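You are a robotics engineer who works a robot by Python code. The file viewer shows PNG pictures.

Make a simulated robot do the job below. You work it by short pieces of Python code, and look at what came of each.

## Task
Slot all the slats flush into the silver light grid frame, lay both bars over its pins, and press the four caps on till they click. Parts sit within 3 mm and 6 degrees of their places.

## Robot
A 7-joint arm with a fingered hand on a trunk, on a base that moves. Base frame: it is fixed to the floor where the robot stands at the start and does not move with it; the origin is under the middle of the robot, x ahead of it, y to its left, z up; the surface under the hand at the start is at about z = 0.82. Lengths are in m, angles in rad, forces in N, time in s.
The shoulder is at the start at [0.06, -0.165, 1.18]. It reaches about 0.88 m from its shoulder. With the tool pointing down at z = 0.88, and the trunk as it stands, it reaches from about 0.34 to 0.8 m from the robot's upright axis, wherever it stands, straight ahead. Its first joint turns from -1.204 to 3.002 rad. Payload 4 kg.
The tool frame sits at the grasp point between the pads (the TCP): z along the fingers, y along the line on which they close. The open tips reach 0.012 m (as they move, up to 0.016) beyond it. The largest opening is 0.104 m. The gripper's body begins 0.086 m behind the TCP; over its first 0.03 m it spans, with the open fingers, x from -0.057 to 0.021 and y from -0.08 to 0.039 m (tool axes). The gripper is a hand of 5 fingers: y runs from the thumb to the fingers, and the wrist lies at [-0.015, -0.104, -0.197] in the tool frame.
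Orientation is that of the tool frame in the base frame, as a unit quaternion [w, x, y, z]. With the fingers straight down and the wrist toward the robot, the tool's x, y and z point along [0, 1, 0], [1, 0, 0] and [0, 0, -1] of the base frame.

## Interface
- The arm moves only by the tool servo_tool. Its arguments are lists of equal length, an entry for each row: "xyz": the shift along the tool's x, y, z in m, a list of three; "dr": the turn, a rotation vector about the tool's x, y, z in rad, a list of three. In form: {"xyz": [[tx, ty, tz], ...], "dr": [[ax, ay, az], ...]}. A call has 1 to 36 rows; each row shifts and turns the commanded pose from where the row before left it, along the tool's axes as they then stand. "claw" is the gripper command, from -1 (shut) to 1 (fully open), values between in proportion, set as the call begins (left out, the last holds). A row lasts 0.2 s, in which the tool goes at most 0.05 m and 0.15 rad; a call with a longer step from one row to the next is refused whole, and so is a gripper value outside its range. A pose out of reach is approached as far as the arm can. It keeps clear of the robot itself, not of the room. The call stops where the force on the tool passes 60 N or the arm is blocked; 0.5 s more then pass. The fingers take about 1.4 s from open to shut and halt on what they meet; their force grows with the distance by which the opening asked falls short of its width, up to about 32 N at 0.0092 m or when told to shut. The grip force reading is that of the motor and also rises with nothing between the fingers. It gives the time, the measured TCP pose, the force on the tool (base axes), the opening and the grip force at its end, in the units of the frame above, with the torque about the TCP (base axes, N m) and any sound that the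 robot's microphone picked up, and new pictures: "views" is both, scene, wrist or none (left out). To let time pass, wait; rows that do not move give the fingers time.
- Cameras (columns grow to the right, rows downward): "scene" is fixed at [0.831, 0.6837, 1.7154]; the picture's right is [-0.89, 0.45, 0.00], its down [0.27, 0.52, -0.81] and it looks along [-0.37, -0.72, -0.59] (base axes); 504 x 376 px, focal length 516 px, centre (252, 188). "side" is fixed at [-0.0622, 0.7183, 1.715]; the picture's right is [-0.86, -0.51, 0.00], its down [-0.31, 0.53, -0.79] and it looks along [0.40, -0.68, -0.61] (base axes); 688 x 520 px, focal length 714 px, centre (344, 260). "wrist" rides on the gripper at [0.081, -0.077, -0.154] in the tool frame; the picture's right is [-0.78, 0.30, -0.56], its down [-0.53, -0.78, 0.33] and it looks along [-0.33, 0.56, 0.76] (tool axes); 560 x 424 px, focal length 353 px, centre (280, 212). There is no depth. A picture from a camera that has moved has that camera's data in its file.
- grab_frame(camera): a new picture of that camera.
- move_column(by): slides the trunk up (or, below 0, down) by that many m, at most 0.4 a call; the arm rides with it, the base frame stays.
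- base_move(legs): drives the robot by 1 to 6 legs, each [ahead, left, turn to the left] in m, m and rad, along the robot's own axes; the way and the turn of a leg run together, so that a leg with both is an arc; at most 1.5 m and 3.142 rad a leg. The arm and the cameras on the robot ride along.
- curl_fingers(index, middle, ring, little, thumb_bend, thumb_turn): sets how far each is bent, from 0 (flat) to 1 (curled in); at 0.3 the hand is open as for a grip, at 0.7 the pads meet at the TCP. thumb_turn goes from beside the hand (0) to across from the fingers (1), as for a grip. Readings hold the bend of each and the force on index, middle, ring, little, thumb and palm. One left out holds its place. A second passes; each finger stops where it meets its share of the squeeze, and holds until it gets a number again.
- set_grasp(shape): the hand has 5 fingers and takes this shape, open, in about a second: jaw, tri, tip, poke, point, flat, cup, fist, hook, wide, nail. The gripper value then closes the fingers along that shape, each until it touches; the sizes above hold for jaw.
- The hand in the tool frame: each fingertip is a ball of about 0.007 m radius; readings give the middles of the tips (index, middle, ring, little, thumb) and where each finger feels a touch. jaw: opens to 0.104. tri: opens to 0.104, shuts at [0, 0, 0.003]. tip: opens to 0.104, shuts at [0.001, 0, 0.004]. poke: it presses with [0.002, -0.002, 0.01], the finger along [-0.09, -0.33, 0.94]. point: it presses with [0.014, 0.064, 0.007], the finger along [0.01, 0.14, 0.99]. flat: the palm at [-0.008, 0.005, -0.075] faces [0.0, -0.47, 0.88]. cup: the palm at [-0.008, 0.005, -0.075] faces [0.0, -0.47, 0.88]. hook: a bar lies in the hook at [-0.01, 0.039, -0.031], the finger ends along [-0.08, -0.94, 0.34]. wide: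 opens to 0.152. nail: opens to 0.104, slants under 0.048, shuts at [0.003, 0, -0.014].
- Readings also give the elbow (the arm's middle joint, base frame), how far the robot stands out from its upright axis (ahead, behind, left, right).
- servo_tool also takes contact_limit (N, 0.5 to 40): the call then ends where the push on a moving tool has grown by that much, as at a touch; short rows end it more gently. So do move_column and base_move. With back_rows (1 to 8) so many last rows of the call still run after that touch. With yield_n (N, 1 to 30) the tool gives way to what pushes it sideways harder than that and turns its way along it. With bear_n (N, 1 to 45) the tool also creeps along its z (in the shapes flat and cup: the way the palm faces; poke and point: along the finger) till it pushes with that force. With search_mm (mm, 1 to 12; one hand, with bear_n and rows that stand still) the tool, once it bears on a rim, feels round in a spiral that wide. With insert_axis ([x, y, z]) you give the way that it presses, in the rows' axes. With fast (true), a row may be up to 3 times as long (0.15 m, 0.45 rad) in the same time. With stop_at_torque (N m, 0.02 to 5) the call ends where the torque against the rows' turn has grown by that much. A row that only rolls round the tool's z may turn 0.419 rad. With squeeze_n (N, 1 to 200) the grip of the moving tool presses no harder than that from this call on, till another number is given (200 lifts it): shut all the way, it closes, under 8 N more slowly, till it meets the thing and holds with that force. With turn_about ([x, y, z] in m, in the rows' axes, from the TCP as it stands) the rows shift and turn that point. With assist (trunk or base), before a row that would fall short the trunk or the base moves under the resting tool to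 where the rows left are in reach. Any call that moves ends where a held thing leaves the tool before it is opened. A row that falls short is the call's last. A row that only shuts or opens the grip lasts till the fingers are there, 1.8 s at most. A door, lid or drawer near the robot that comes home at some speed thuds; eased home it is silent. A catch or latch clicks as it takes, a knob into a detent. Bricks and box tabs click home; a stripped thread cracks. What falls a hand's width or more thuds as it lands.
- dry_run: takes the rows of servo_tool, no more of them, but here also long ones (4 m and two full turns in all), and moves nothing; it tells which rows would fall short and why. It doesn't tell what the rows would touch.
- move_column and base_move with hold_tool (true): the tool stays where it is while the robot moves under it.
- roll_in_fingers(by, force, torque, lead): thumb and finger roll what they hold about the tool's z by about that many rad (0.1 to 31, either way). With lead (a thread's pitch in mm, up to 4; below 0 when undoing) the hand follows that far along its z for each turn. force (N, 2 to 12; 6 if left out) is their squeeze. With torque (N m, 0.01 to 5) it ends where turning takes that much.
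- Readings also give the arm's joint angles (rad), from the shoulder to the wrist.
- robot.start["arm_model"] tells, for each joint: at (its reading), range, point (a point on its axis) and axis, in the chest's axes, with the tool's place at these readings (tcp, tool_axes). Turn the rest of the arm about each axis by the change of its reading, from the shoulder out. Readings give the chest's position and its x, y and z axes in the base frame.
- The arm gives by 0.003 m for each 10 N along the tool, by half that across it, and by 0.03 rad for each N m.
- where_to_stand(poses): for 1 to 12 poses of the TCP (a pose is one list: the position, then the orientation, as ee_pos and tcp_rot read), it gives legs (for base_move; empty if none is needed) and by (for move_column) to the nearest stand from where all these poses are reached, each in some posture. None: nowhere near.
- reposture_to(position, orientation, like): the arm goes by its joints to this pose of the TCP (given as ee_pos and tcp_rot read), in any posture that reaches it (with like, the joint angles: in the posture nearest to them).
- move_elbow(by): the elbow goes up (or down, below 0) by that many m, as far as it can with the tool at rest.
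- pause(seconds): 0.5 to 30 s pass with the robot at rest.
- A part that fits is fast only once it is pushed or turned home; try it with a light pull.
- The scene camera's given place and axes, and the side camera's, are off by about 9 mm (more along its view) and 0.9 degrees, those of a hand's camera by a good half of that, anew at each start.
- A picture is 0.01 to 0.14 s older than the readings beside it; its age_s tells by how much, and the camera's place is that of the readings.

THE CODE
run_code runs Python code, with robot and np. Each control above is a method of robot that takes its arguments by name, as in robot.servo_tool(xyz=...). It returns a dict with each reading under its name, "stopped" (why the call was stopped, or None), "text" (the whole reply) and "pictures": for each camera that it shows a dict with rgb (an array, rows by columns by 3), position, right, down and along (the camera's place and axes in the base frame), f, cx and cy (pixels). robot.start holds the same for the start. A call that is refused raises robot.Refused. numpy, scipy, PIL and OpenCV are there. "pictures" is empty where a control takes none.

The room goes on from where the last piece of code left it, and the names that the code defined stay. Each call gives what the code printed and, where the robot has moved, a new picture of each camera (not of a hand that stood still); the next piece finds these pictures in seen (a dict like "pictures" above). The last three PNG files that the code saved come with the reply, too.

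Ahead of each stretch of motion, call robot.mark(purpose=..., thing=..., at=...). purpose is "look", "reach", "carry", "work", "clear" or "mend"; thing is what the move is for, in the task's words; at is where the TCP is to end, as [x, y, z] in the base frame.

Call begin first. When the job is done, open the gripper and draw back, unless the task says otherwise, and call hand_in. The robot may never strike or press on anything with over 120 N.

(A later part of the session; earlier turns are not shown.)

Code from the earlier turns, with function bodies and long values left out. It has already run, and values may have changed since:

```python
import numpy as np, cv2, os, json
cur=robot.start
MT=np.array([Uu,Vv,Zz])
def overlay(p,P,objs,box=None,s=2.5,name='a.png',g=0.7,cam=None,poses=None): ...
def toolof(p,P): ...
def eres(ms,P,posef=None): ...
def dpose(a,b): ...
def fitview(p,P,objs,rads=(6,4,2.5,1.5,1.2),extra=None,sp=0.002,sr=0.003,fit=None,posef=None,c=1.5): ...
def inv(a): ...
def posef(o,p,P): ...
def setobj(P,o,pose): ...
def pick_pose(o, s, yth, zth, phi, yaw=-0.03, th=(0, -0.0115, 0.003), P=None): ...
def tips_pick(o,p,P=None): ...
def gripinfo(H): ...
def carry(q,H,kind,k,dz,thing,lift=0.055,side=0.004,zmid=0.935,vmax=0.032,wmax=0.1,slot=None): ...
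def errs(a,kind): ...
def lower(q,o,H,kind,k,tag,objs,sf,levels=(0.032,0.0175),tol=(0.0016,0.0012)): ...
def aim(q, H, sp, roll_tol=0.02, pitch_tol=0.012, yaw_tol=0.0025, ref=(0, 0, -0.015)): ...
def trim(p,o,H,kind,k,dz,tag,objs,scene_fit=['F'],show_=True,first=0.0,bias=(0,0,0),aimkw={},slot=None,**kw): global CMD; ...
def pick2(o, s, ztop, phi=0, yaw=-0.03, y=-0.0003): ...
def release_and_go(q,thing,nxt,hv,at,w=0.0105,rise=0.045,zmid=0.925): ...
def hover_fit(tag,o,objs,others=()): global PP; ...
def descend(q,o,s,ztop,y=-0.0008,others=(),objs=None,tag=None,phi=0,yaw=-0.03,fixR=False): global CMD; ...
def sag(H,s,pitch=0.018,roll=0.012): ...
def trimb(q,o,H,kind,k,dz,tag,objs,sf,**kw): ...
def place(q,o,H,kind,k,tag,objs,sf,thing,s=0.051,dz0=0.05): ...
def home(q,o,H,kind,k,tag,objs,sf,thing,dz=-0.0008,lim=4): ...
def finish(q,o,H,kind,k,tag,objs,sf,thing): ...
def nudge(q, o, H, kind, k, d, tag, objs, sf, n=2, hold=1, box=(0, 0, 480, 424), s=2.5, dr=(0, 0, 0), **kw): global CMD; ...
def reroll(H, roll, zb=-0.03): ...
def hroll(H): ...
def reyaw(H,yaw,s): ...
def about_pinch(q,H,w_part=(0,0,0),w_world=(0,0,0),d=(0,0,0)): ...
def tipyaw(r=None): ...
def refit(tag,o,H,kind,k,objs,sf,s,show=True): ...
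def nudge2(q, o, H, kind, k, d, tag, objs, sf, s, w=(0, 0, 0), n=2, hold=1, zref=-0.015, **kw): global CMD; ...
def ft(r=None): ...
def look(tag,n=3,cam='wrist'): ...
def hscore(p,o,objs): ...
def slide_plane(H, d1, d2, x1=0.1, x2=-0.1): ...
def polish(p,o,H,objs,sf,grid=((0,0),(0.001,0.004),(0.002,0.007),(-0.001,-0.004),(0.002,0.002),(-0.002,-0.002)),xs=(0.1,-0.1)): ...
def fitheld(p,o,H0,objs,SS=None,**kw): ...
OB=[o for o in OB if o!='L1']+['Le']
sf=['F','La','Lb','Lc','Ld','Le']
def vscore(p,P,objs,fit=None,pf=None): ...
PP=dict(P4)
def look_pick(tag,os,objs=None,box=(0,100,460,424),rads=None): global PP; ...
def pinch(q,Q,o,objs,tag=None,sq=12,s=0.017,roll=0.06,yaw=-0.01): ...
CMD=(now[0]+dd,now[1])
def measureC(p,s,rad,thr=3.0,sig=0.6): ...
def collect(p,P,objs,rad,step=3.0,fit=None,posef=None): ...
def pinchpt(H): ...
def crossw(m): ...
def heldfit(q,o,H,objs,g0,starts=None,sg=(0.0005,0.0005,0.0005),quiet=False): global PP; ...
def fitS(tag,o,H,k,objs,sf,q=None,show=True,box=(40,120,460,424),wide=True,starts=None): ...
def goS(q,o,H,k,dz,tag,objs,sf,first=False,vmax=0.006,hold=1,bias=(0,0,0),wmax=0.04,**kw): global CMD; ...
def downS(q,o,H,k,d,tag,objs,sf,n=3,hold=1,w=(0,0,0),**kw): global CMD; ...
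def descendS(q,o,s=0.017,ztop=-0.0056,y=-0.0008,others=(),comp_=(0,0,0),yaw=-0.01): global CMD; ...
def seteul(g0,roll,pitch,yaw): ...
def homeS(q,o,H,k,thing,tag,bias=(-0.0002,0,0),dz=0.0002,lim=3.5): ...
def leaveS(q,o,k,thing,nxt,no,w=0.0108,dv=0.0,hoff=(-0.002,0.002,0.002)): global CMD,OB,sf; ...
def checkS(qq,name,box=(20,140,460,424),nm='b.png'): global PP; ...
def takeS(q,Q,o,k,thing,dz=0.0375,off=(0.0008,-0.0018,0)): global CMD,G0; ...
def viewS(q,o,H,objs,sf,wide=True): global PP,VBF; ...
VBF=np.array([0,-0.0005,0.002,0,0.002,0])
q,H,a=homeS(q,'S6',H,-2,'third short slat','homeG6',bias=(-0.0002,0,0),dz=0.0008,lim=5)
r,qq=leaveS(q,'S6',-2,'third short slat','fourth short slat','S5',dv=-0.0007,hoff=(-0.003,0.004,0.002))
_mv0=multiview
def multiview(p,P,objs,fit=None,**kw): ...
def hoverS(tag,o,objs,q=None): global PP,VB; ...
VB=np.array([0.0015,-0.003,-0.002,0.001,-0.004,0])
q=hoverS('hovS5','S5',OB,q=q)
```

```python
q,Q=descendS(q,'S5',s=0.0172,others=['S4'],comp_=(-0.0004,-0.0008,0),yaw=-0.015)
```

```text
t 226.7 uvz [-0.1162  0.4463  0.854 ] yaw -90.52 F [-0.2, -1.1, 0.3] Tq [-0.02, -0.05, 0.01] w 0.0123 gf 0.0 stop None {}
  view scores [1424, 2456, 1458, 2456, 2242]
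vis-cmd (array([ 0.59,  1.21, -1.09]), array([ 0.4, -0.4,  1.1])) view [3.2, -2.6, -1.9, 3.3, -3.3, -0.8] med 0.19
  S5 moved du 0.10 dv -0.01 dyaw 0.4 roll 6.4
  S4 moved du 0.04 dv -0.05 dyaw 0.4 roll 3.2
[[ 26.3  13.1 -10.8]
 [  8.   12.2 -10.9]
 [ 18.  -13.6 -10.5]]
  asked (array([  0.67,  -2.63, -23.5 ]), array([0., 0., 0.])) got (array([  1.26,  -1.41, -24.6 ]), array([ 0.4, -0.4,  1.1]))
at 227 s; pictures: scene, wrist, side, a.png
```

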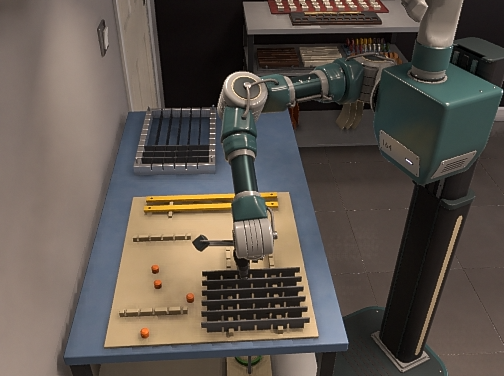

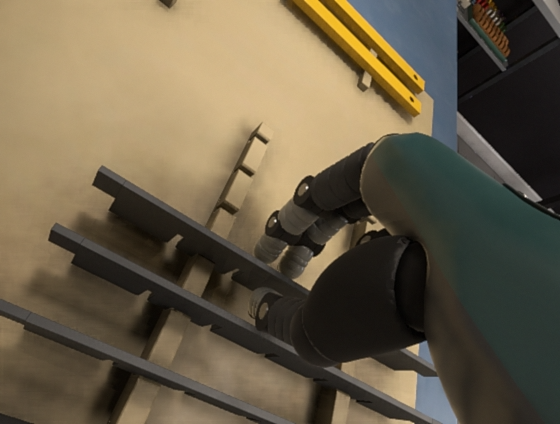

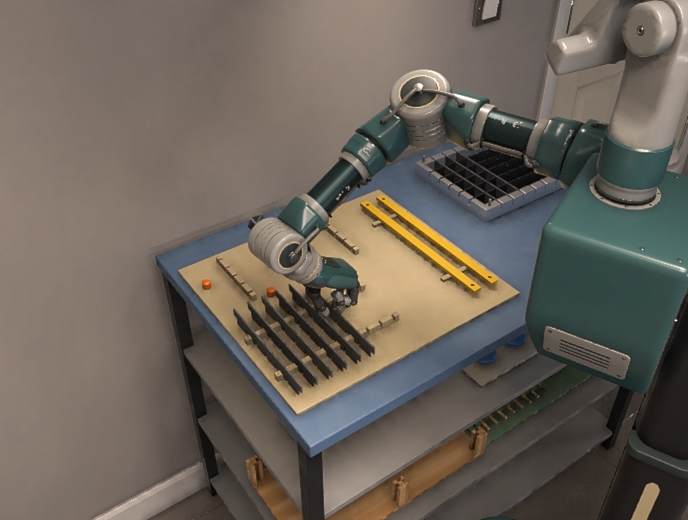

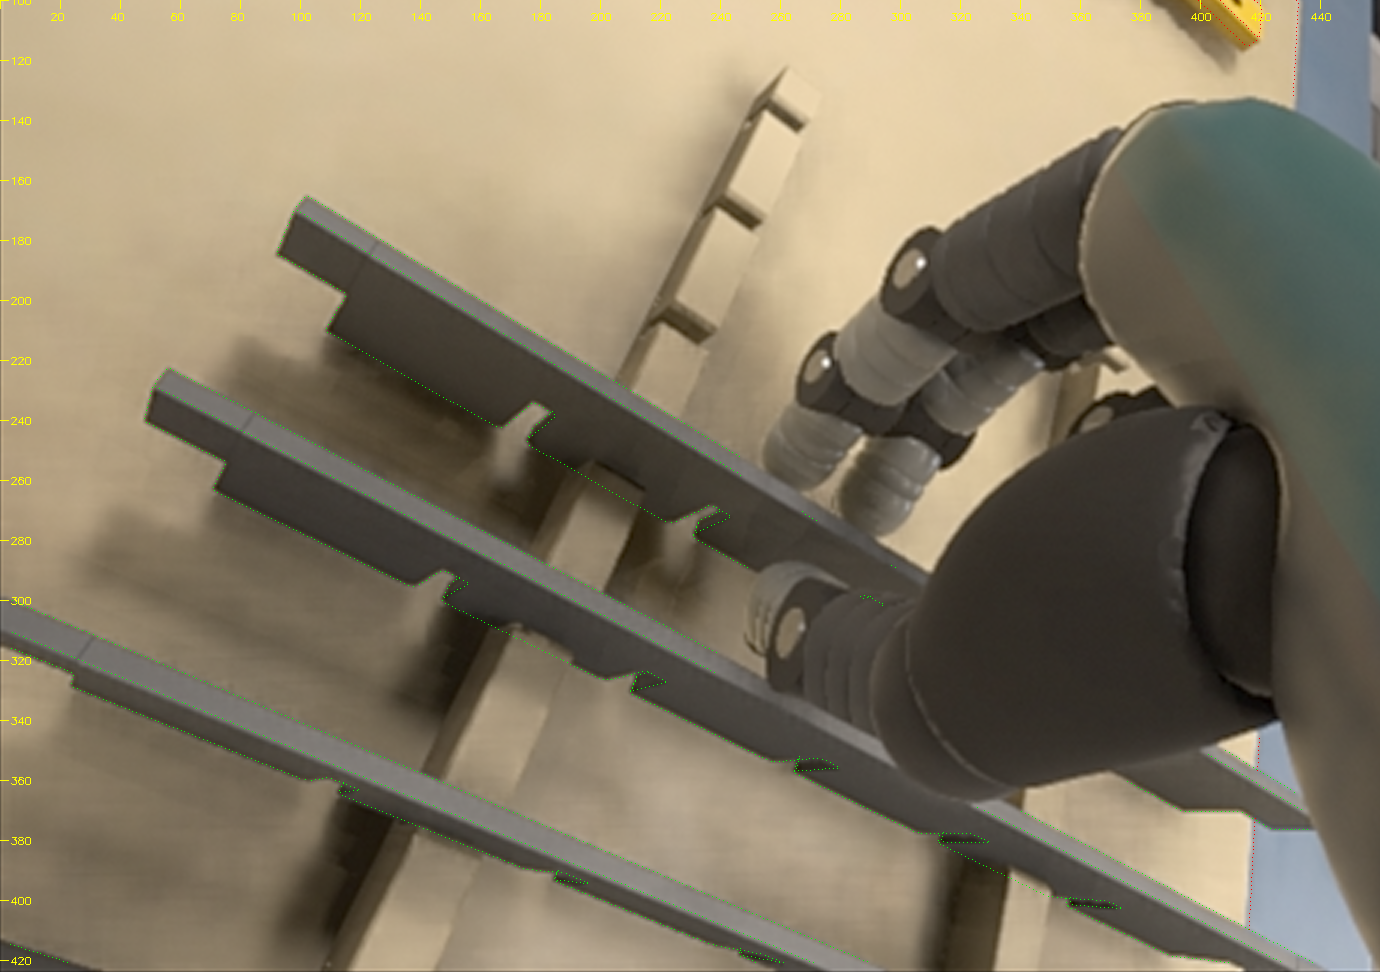

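```python
def errS(a):
    e1=a[0]+a[1]@[0.107,0,-0.015];e2=a[0]+a[1]@[-0.107,0,-0.015];c=a[0]+a[1]@[0,0,-0.03]
    return max(abs(e1[1]),abs(e2[1]))*1000,c[0]*1000,(e1[2]-e2[2])*1000
def lowS(q,o,H,a,k):
    c=a[0]+a[1]@[0,0,-0.015]
    bx=0.35*c[0] if c[0]>0.0015 else (-0.0002 if c[0]>-0.001 else 0.15*c[0])
    return goS(q,o,H,k,0.0315,'lowG'+o[1],OB,sf,first=True,vmax=0.003,bias=(min(bx,0.0015),-0.0009,0))
q,H,a=takeS(q,Q,'S5',-1,'fourth short slat',off=(0.002,-0.0045,0))
if a and errS(a)[0]<8 and abs(errS(a)[1])<8 and a[0][2]>0.034: q,H,a=lowS(q,'S5',H,a,-1);print(errS(a))
```

```text
t 228.2 uvz [-0.116   0.4463  0.854 ] yaw -90.52 F [0.6, -1.4, 0.0] Tq [-0.01, 0.0, 0.02] w 0.001 gf 12.1 stop None {}
228.2 12.1 [5.1, 5.3] 10.3 [[9.5, 5.3, 3.7], [-8.2, 5.5, 3.7], [0.0, -7.0, 1.9]] [[8.8, 0.7, 3.0], [-7.8, 0.7, 2.8], [0.6, -2.3, 3.0]]
  view scores [2319, 2181, 1457, 2319, 1176]
gripS5 in hand: x=-17.28±0.06 y=0.99±0.12 z=-7.34±0.21 roll=75.59±2.54 pitch=7.81±2.35 yaw=-15.99±1.04
  view 2.8±0.1 -2.7±0.2 -2.3±0.2 4.4±1.1 -4.2±0.4 -0.7±0.3 | vis-cmd (array([ 0.39,  1.26, -1.5 ]), array([ 1.5, -1.1,  1.2])) {'S5wr': 217, 'S2wr': 8, 'S3wr': 128, 'S4wr': 178, 'B0wr': 101, 'B1wr': 77, 'Twr': 17} med 0.2
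  pinch point in part frame (s, side, height) [ 17.2  -0.1 -10.5]
t 230.2 uvz [-0.1149  0.4462  0.9026] yaw -90.52 F [-0.6, 0.1, -0.3] Tq [-0.02, -0.02, -0.03] w 0.0003 gf 12.2 stop None {}
230.2 12.2 [5.0, 5.3] 10.4 [[7.8, 5.7, 5.3], [-8.2, 5.5, 3.7], [0.0, -7.0, 1.9]] [[8.8, 1.2, 2.7], [-7.8, 1.6, 3.0], [0.0, -2.0, 2.8]]
  held scores [(385, 15), (1851, 1), (1848, 1), (377, 14), (1848, 1), (1848, 1), (1851, 1), (1849, 1), (1849, 1), (1849, 1), (1849, 1), (1849, 1)]
upS5 in hand: x=-17.61±0.04 y=0.29±0.08 z=-7.46±0.14 roll=73.58±2.35 pitch=0.88±1.64 yaw=-1.34±0.68
t 235.4 uvz [0.4761 0.6452 0.8818] yaw -90.31 F [1.1, -0.3, -1.0] Tq [0.0, 0.01, 0.01] w 0.0006 gf 12.1 stop None {}
[1.796, 1.311, -2.206, 1.34, -2.061, 1.511, -1.023]
235.4 12.1 [4.9, 4.9] 9.8 [[9.7, 4.7, 2.7], [-9.3, 6.1, 3.6], [-1.3, -7.4, 1.7]] [[9.1, 0.8, 2.5], [-10.2, 0.6, 2.6], [-0.1, -2.1, 2.7]]
  view scores [1614, 2005, 1710, 3949, 2045, 3948, 2097, 1216, 1780, 1091, 3965] [-0.3  0.7 -0.2 -1.1 -2.5  1.7] sd u 0.08 med 0.34 vis-cmd (array([-1.61,  1.6 , -2.99]), array([-3.6,  7.7,  2.7]))
  held scores [(1398, 13), (1398, 13), (1398, 13), (1398, 13), (1400, 13), (1400, 13), (1400, 13), (716, 26), (711, 28), (539, 62)]
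hovG5 in hand: x=-17.89±0.04 y=0.14±0.08 z=-7.81±0.15 roll=81.93±2.39 pitch=13.38±1.69 yaw=-17.06±0.68
  vs slot: centre [-3.15 -0.35 34.92] rpy [16.1 -7.8 19.3] tab bottoms +x [104.1    1.96  20.76] -x [-110.19   -2.17   19.09]
t 236.3 uvz [0.477  0.6497 0.8769] yaw -91.25 F [0.3, -0.6, 0.0] Tq [0.0, 0.01, 0.01] w 0.0006 gf 12.2 stop None {}
236.3 12.2 [4.8, 5.1] 9.9 [[9.7, 4.7, 2.7], [-9.3, 6.1, 3.6], [-1.3, -7.4, 1.7]] [[9.5, 0.5, 3.1], [-9.5, 1.5, 3.6], [-0.1, -1.9, 3.5]]
  F uvz [0.4 0.5 0. ]
  view scores [2089, 3349, 2129, 3341, 2057, 3331, 1654] [-1.1  1.1  2.6 -1.2 -2.5  0.9] sd u 0.08 med 0.37 vis-cmd (array([-1.14,  1.03, -0.17]), array([-0.4,  0.1,  1.8]))
  held scores [(1289, 10), (1377, 13), (1381, 13), (1381, 13), (1381, 13), (1381, 13), (1382, 13), (736, 38), (1382, 13), (599, 60)]
lowG5 in hand: x=-17.90±0.04 y=0.17±0.08 z=-7.74±0.15 roll=81.52±2.37 pitch=13.09±1.67 yaw=-16.66±0.68
  vs slot: centre [ 0.44 -0.06 31.26] rpy [15.7 -7.2  1.4] tab bottoms +x [107.72   0.32  17.03] -x [-1.0662e+02  3.0000e-02  1.5490e+01]
  asked (array([ 1.17,  2.56, -3.42]), array([  0. ,   0. , -19.3])) got (array([ 0.03,  3.59, -3.59]), array([ -0.4,   0.1, -17.5]))
(np.float64(0.3246966870346348), np.float64(0.65592492651443), np.float64(1.5373294803853292))
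at 236 s; pictures: scene, wrist, side, b.png, a.png
```

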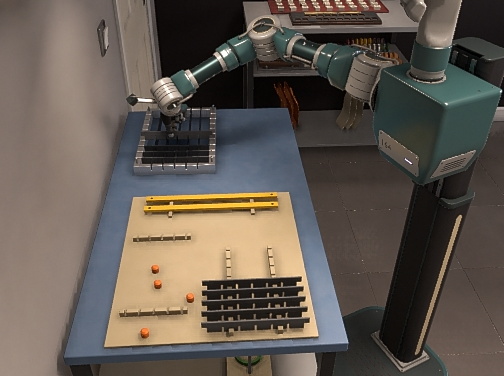

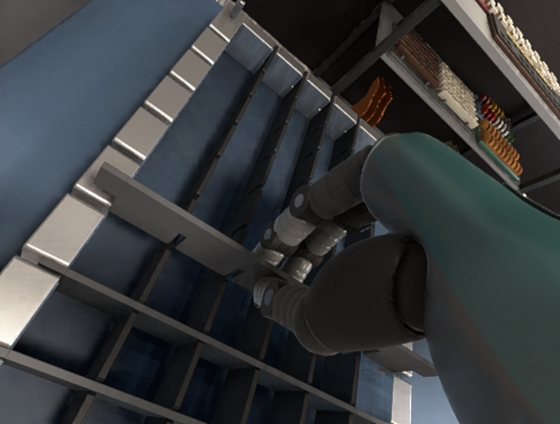

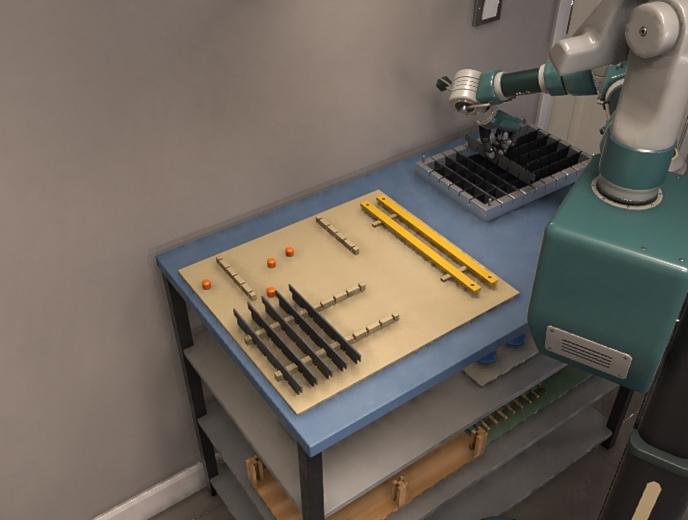

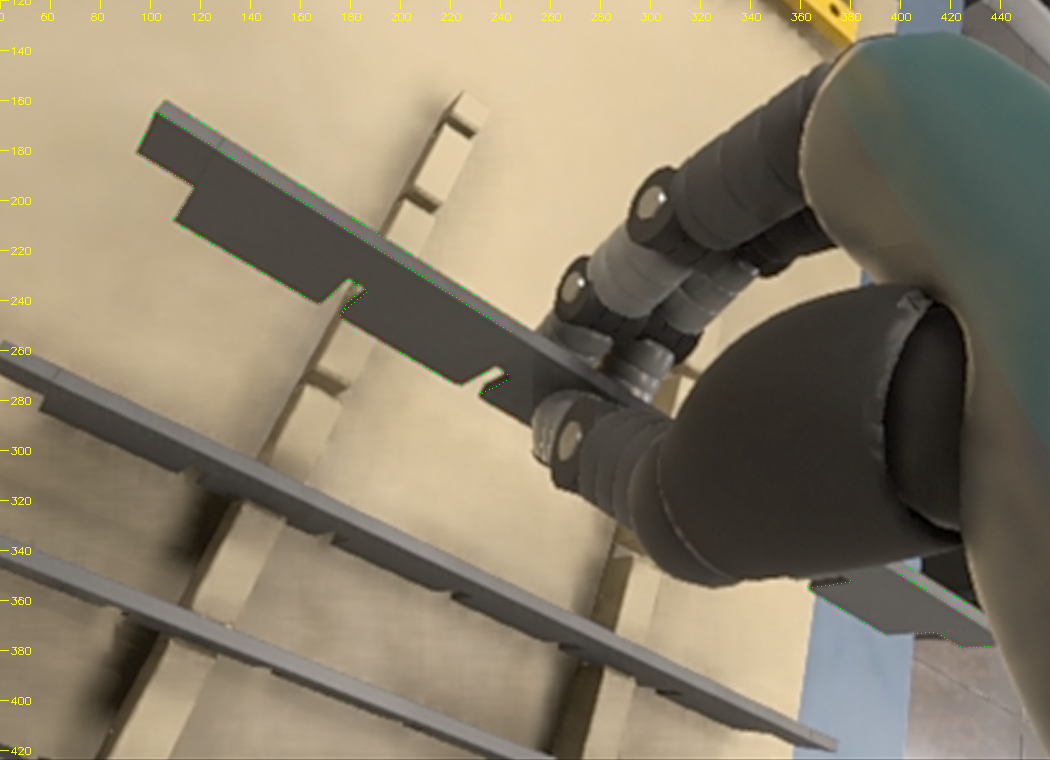

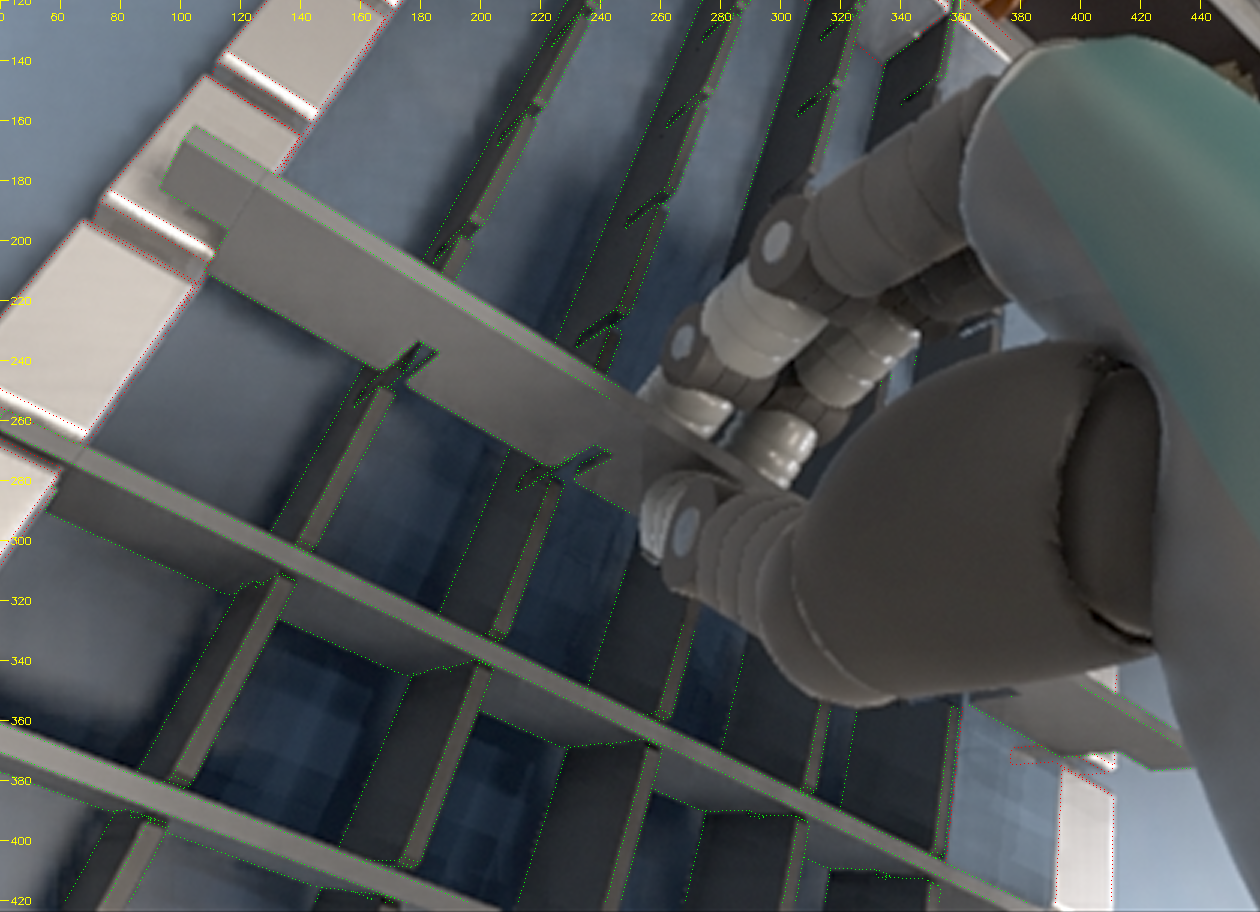

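```python
_viewS1=viewS
def viewS(q,o,H,objs,sf,wide=True):
    global VBF
    vb=VBF.copy();_viewS1(q,o,H,objs,sf,wide);seated=[x for x in objs if x.startswith('Sf')]
    if not wide and vscore(q,PP,objs,sf+seated,posef)<3000: VBF=vb;_viewS1(q,o,H,objs,sf,True)
def insertS(q,o,H,k,thing):
    q,H,a=goS(q,o,H,k,0.0185,'mouthG'+o[1],OB,sf,first=True,vmax=0.004,bias=(-0.0001,-0.0004,0),contact_limit=4.5);e=errS(a);print(e)
    if cur['stopped'] or e[0]>1.8 or abs(e[1])>1.1 or abs(e[2])>4: return q,H,a,False
    q,H,a=homeS(q,o,H,k,thing,'homeG'+o[1],bias=(-0.0002,0,0),dz=0.0008,lim=5);e=errS(a);print(e)
    return q,H,a,a[0][2]<0.003 and abs(e[2])<4
q,H,a,ok=insertS(q,'S5',H,-1,'fourth short slat');print(ok)
```

```text
t 238.4 uvz [0.4741 0.6478 0.8649] yaw -91.25 F [-0.2, 0.2, 0.2] Tq [-0.01, 0.0, -0.01] w 0.0007 gf 12.4 stop None {}
238.4 12.4 [5.5, 5.2] 10.7 [[8.5, 5.1, 4.2], [-9.3, 6.1, 3.6], [-0.1, -7.3, 2.3]] [[8.7, 0.8, 2.8], [-9.8, 0.7, 2.4], [-0.2, -2.3, 2.5]]
  F uvz [-0.1 -0.3  0.2]
  view scores [3891, 3969, 3887, 3936, 1867, 3937, 3949] [-0.7 -0.6  1.3 -0.4  0.5  1. ] sd u 0.06 med 0.30 vis-cmd (array([-1.55,  0.09,  0.79]), array([ 0.6,  1.5, -0.3]))
  held scores [(337, -39), (1261, 15), (1261, 15), (1261, 15), (1261, 15), (1261, 15), (1261, 15), (768, 41), (1262, 15), (566, 61)]
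mouthG5 in hand: x=-17.92±0.04 y=0.07±0.09 z=-7.89±0.16 roll=80.05±2.44 pitch=15.07±1.76 yaw=-18.04±0.73
  vs slot: centre [-0.15  1.02 19.43] rpy [15.8 -9.6  2.6] tab bottoms +x [107.15   1.53   5.46] -x [-107.17    0.98    3.4 ]
  asked (array([  0.6 ,  -0.64, -12.76]), array([-0.,  0., -0.])) got (array([ -0.95,  -0.55, -11.97]), array([ 0.6,  1.5, -0.3]))
(np.float64(1.5313732919227532), np.float64(0.13331442775848448), np.float64(2.0570364517989526))
t 240.2 uvz [0.4769 0.6481 0.8489] yaw -91.35 F [-0.8, 0.1, 2.1] Tq [-0.02, 0.03, -0.04] w 0.0007 gf 11.4 stop None {}
240.2 11.4 [8.1, 6.0] 11.0 [[8.5, 5.1, 4.2], [-8.5, 5.6, 3.0], [-0.4, -8.5, 2.4]] [[9.9, 2.0, 2.0], [-10.0, 1.2, 3.8], [-0.1, -2.6, 2.6]]
  F uvz [ 0.2 -0.8  2.1]
  view scores [2949, 3573, 2054, 3559, 1033, 3559, 3561] [-0.5  0.1  3.   0.3 -0.8  2.2] sd u 0.05 med 0.45 vis-cmd (array([0.46, 0.02, 0.51]), array([ 0.4, -1.4, -0.1]))
  held scores [(758, 36), (907, 10), (885, 35), (906, 10), (882, 36), (907, 10), (883, 37), (551, 34), (440, 76), (315, 33)]
homeG5 in hand: x=-17.73±0.05 y=-0.35±0.11 z=-8.18±0.21 roll=73.15±2.93 pitch=9.66±2.03 yaw=-19.55±0.89
  vs slot: centre [-0.12 -0.25  1.55] rpy [ 7.5 -4.5  3.6] tab bottoms +x [107.11   0.25 -12.97] -x [-107.22   -0.53  -13.93]
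  asked (array([  1.29,  -0.18, -18.63]), array([-0., -0.,  0.])) got (array([  1.75,  -0.16, -18.12]), array([ 0.4, -1.4, -0.1]))
(np.float64(0.5309698034419844), np.float64(0.01048488377534867), np.float64(0.9590000308759145))
True
at 240 s; pictures: scene, wrist, side, a.png
```

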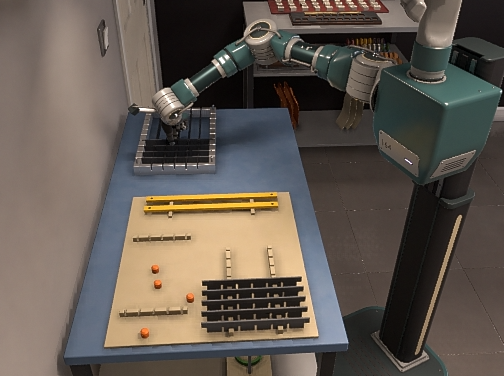

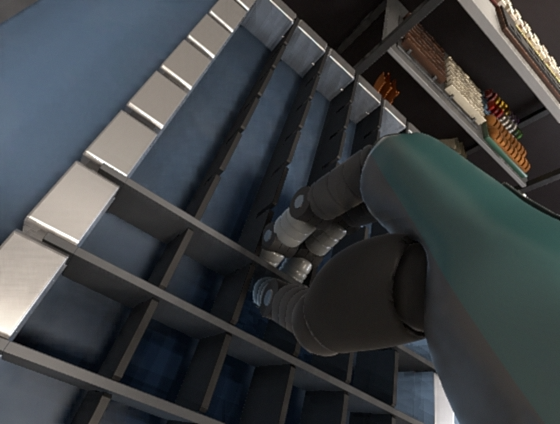

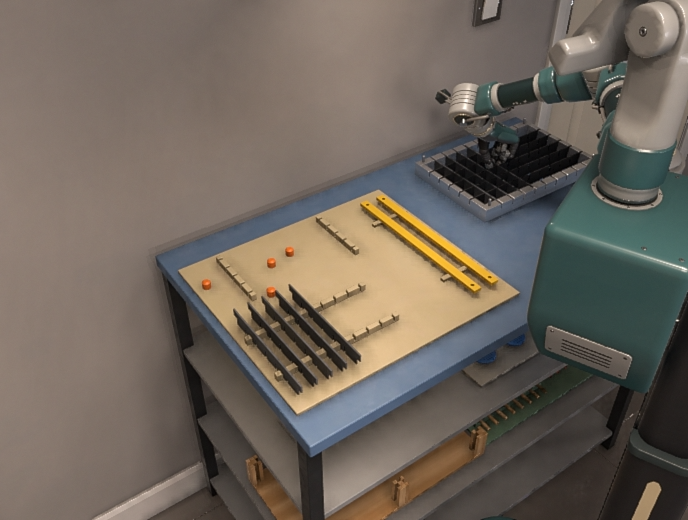

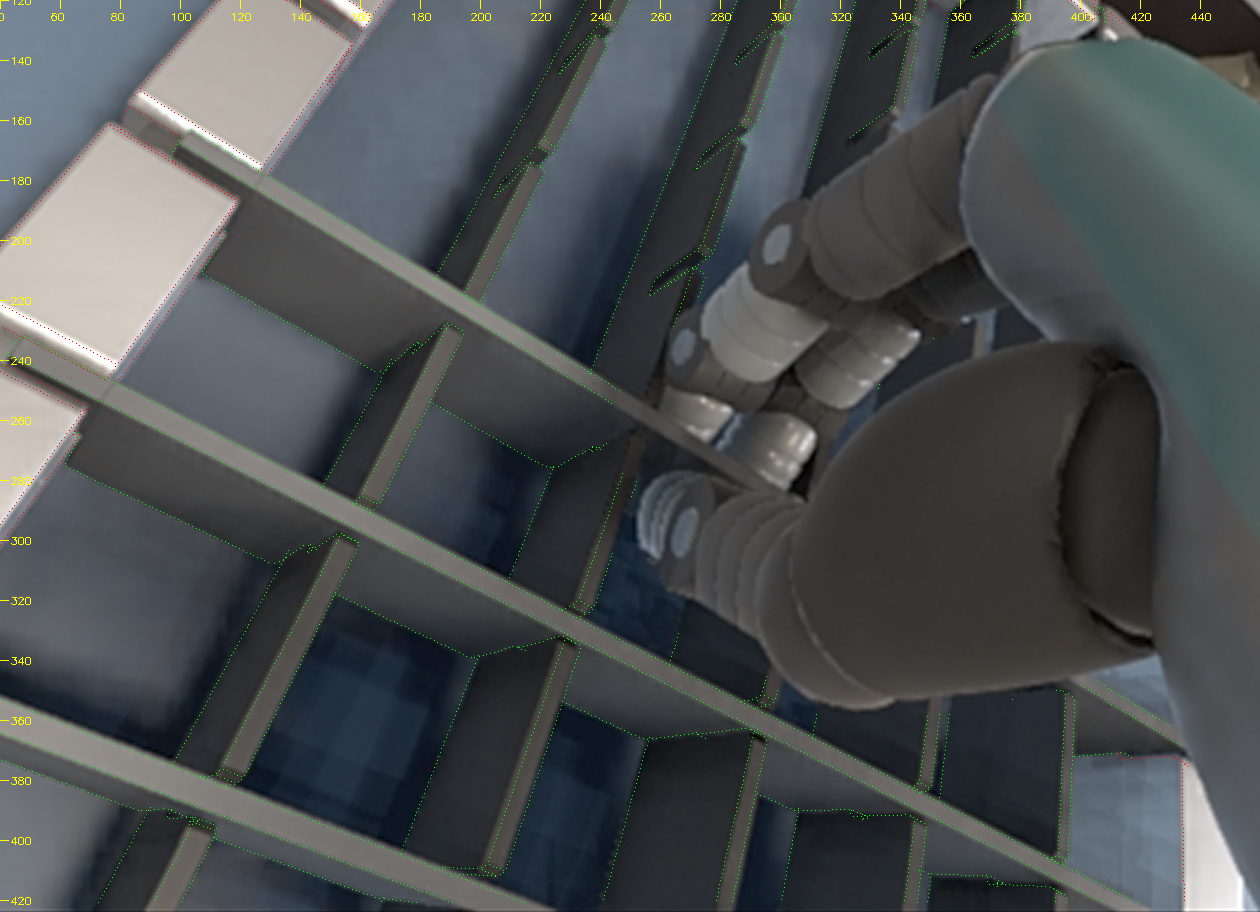

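```python
def nextS(q,o,k,thing,nxt,no,hoff=(-0.003,0.002,0.003)):
    F=MT@np.array(cur['force']);dv=float(np.clip(F[1]*0.0003,-0.0008,0.0008))
    r,qq=leaveS(q,o,k,thing,nxt,no,dv=dv,hoff=hoff)
    checkS(qq,'Sf%d'%(k+4),nm='c.png')
    if r['stopped']: return q,None
    q=hoverS('hov'+no,no,OB);t=tips_pick(no,q)
    if t[:,2].min()<9.5 or abs(t[2,0]-17)>8 or abs(t[:,1].mean()-4)>7 or abs(PP['hov'+no+'.0']-0.002)>0.0022: return q,None
    ds=17.2-t[[0,1],0].mean()
    return descendS(q,no,s=0.0172,ztop=-0.0054,others=['S%d'%(int(no[1])-1)] if no!='S0' else [],comp_=(-0.0004,-0.0017 if ds>1.5 else -0.0011,0),yaw=-0.015)
def insertS(q,o,H,k,thing):
    q,H,a=goS(q,o,H,k,0.0185,'mouthG'+o[1],OB,sf,first=True,vmax=0.004,bias=(-0.0001,-0.0011,0),contact_limit=4.5);e=errS(a);print(e)
    if cur['stopped'] or e[0]>1.8 or abs(e[1])>1.1 or abs(e[2])>4: return q,H,a,False
    q,H,a=homeS(q,o,H,k,thing,'homeG'+o[1],bias=(-0.0002,0.0002,0),dz=0.0005,lim=5);e=errS(a);print(e)
    return q,H,a,a[0][2]<0.003 and abs(e[2])<4
q,Q=nextS(q,'S5',-1,'fourth short slat','fifth short slat','S4')
```

```text
t 241.7 uvz [0.4765 0.6484 0.8484] yaw -91.25 F [-1.1, 2.1, -0.2] Tq [-0.04, 0.0, 0.01] w 0.01 gf 0.0 stop None {}
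241.7 0.0 [3.5, 2.6] 0.0 [[7.6, 9.9, 3.1], [-10.0, 12.6, 3.1], [0.0, -12.2, 2.8]] [[15.1, 18.9, -6.2], [-15.6, 26.8, -4.7]]
t 243.4 uvz [0.4771 0.648  0.8888] yaw -91.25 F [-0.3, -0.4, -0.3] Tq [-0.01, 0.03, 0.0] w 0.0109 gf 0.1 stop None {}
t 248.2 uvz [-0.1432  0.449   0.8814] yaw -90.64 F [0.0, 0.4, 0.6] Tq [-0.01, 0.03, 0.0] w 0.011 gf 0.0 stop None {}
[1.648, 0.021, -2.025, 1.304, -1.323, 1.803, 0.068] 0.011
   Sf3 top edge offset px (+ = higher) at 0.06 0.12 -0.02 107
   Sf3 top edge offset px (+ = higher) at 0.02 0.06 0.28 70
   Sf3 top edge offset px (+ = higher) at -0.12 -0.02 -0.15 31
  view scores [2440, 2507, 1749, 2440, 2440]
  S4 moved du 0.07 dv -0.12 dyaw 0.9 roll -1.7 n [78]
view [ 5.6 -2.8 -1.8  0.2  2.7  1.5] vis-cmd (array([ 6.92,  0.35, -3.86]), array([-3.3,  0. , -4.3])) med 0.11
[[28.9 16.8 15.9]
 [10.1 16.5 16.3]
 [19.8 -8.9 17.2]]
at 248 s; pictures: scene, wrist, side, c.png, a.png
```

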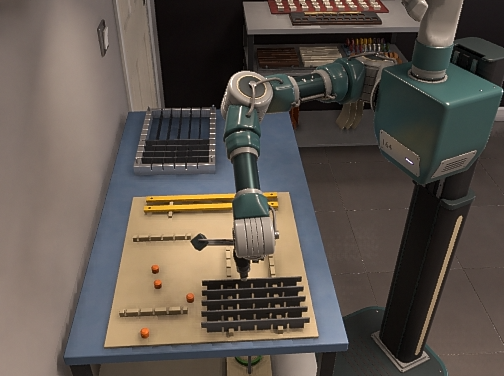

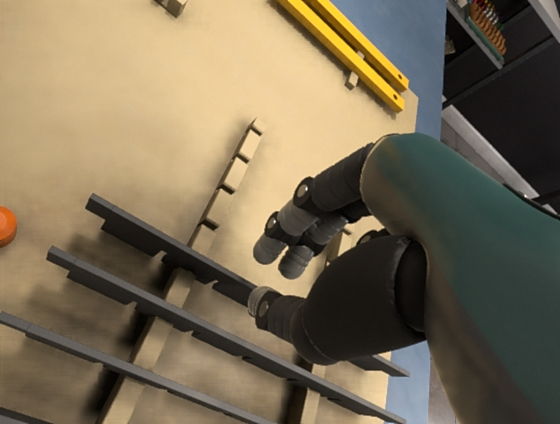

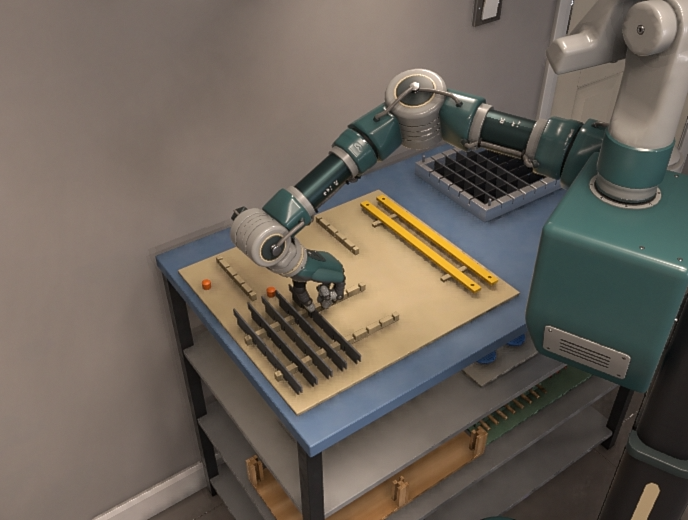

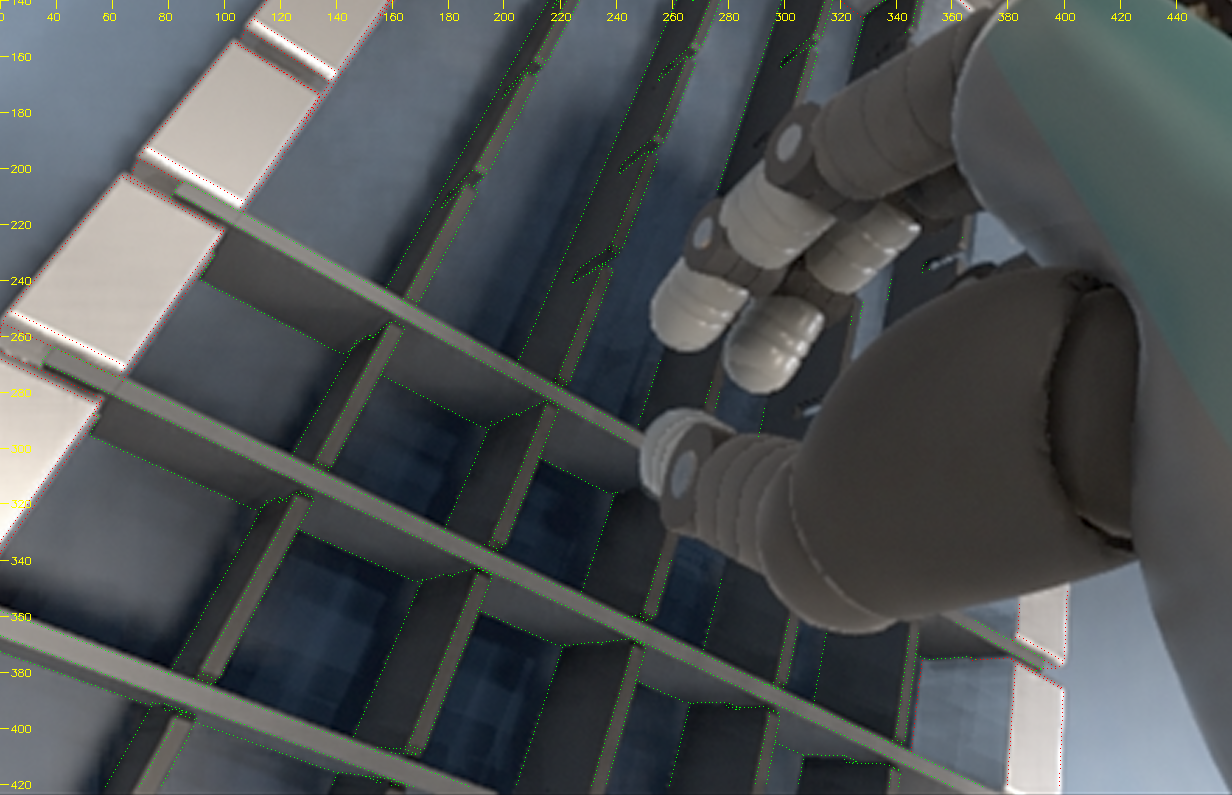

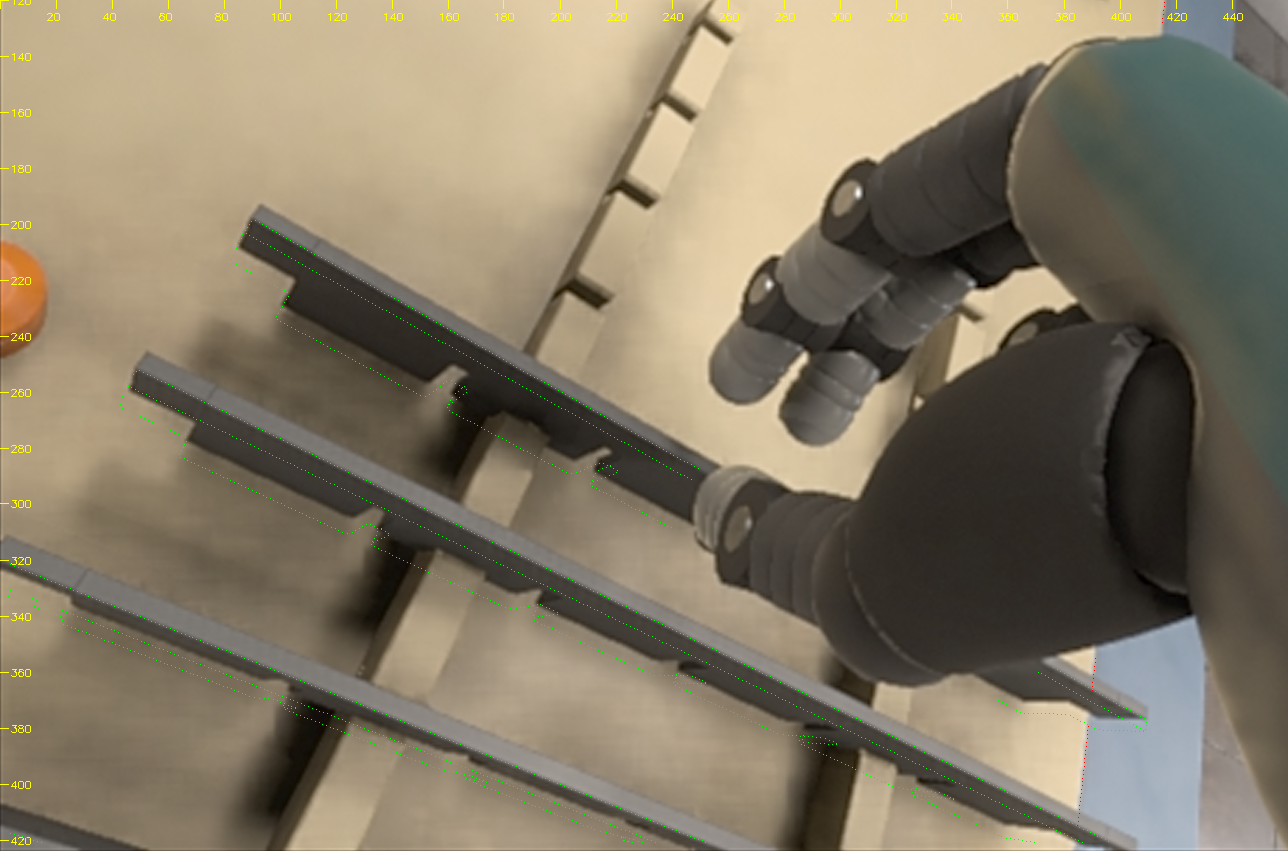

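```python
def multiview(p,P,objs,fit=None,offs=((0,0),(0.0015,0),(-0.0015,0),(0,0.003),(0,-0.003),(0.003,0)),sp=0.003,sr=0.005,extra=None):
    res=[];S=[o for o in objs if o[0]=='S' and not o.startswith('Sf')]
    for du,dz in offs:
        P2=dict(P)
        for j in range(6): P2[f"{p['tag']}.{j}"]=VB[j]
        P2[p['tag']+'.0']+=du;P2[p['tag']+'.2']+=dz;p['colour']=S
        P2,sd,ms,r_=fitview(p,P2,objs,rads=(3,2.5,2,1.5,1.2),sp=sp,sr=sr,fit=fit,extra=extra);res.append((vscore(p,P2,objs,S or None),P2));p['colour']=[]
    print('  view scores',[(round(r[0]),round(r[1][p['tag']+'.0']*1000,1)) for r in res]);return max(res,key=lambda r:r[0])[1]
for k in range(5):
    PP[f'S{k}.u']=-0.02657-0.0290*(8-k);PP[f'S{k}.v']=0.42822-0.00017*(8-k)-0.0001;PP[f'S{k}.a']=1.5775;PP[f'S{k}.z']=0;PP[f'S{k}.r']=0
VB=np.array([0.0022,-0.003,-0.002,0.002,-0.003,0])
q=hoverS('hovS4','S4',OB,q=q)
```

```text
view scores [(1513, 2.1), (1508, 5.6), (1513, 2.1), (1513, 2.1), (1513, 2.1), (1503, 5.6)]
  S4 moved du 0.09 dv -0.01 dyaw -0.2 roll 3.1 n [144]
view [ 2.1 -3.7 -1.9  2.1 -1.3  1.4] vis-cmd (array([ 3.89, -0.29, -3.98]), array([ 0.7, -5.3, -4. ])) med 0.24
[[ 28.2  13.7  15.9]
 [  9.4  13.5  16.2]
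 [ 19.1 -12.   17.1]]
at 248 s; pictures: a.png
```

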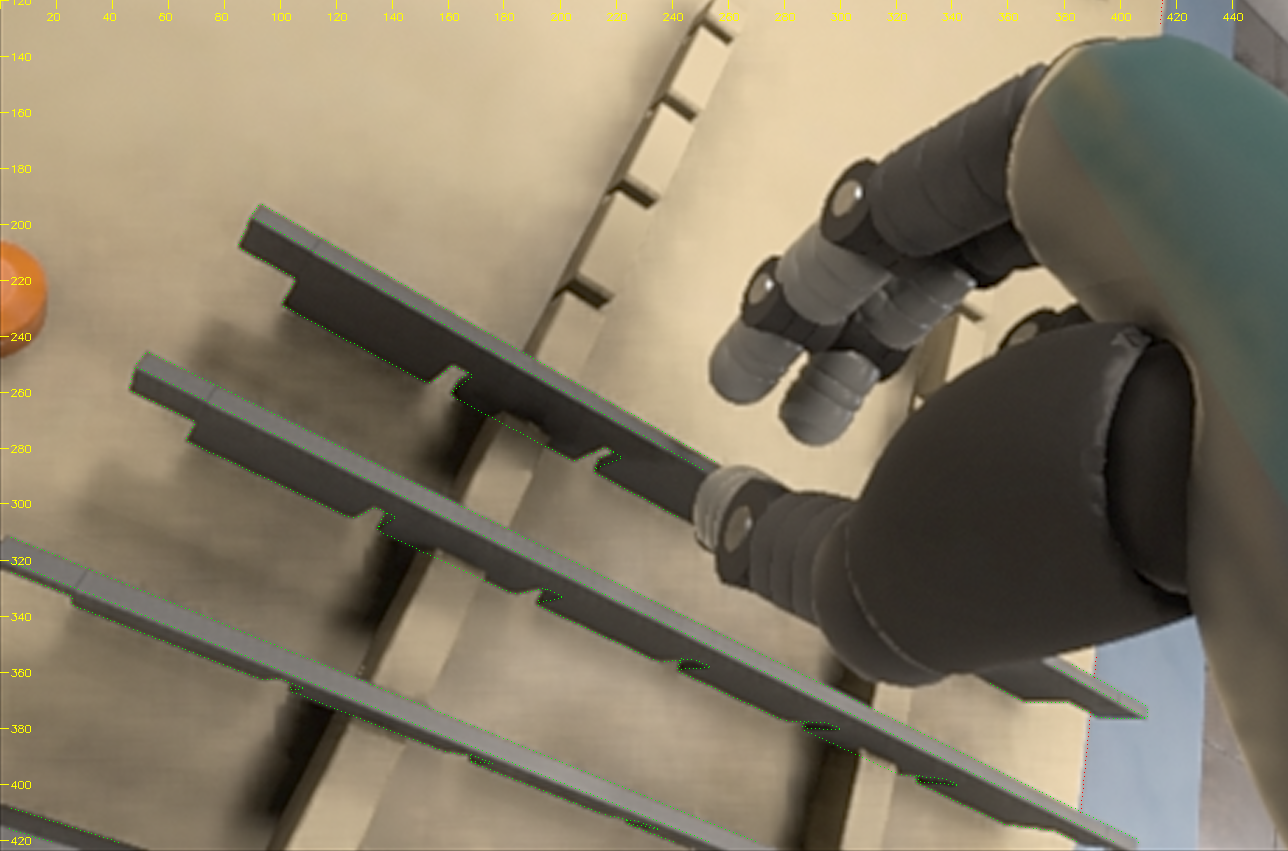

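```python
def vscore2(p,P,objs,fit=None,pf=None):
    ms=collect(p,P,objs,1.2,step=2.0,fit=fit,posef=pf)
    if not ms: return 0
    r=eres(ms,P,pf);st=np.concatenate([m['st'] for m in ms]);return float(np.sum(np.exp(-0.5*(r/1.8)**2)*np.sqrt(st)))
def multiview(p,P,objs,fit=None,offs=((0,0),(0.0015,0),(-0.0015,0),(0,0.003),(0,-0.003),(0.003,0)),sp=0.003,sr=0.005,extra=None):
    res=[];S=[o for o in objs if o[0]=='S' and not o.startswith('Sf')]
    for du,dz in offs:
        P2=dict(P)
        for j in range(6): P2[f"{p['tag']}.{j}"]=VB[j]
        P2[p['tag']+'.0']+=du;P2[p['tag']+'.2']+=dz;p['colour']=S
        P2,sd,ms,r_=fitview(p,P2,objs,rads=(3,2.5,2,1.5,1.2),sp=sp,sr=sr,fit=fit,extra=extra);res.append((vscore2(p,P2,objs,S or None),P2));p['colour']=[]
    print('  view scores',[(round(r[0]),round(r[1][p['tag']+'.0']*1000,1)) for r in res]);return max(res,key=lambda r:r[0])[1]
q,Q=descendS(q,'S4',s=0.0172,ztop=-0.0054,others=['S3'],comp_=(-0.0004,-0.0011,0),yaw=-0.015)
```

```text
t 250.0 uvz [-0.1464  0.445   0.8559] yaw -90.64 F [-0.8, 0.6, 0.7] Tq [0.02, -0.03, -0.01] w 0.011 gf 0.1 stop None {}
  view scores [(4033, 2.9), (4033, 2.9), (2021, -0.4), (4033, 2.9), (972, -0.8), (2003, 6.1)]
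vis-cmd (array([-0.72, -0.24,  1.16]), array([ 0.9, -0.3,  0.6])) view [2.7, -1.9, -1.5, 4.4, -3.7, 1.3] med 0.18
  S4 moved du 0.19 dv -0.06 dyaw 0.5 roll 7.0
  S3 moved du 0.10 dv -0.08 dyaw 0.8 roll 4.2
[[ 25.4  12.1  -8.4]
 [  6.6  11.8  -8.1]
 [ 16.3 -13.6  -7.2]]
  asked (array([ -0.72,  -2.63, -25.42]), array([0., 0., 0.])) got (array([ -1.43,  -2.87, -24.27]), array([ 0.9, -0.3,  0.6]))
at 250 s; pictures: scene, wrist, side, a.png
```

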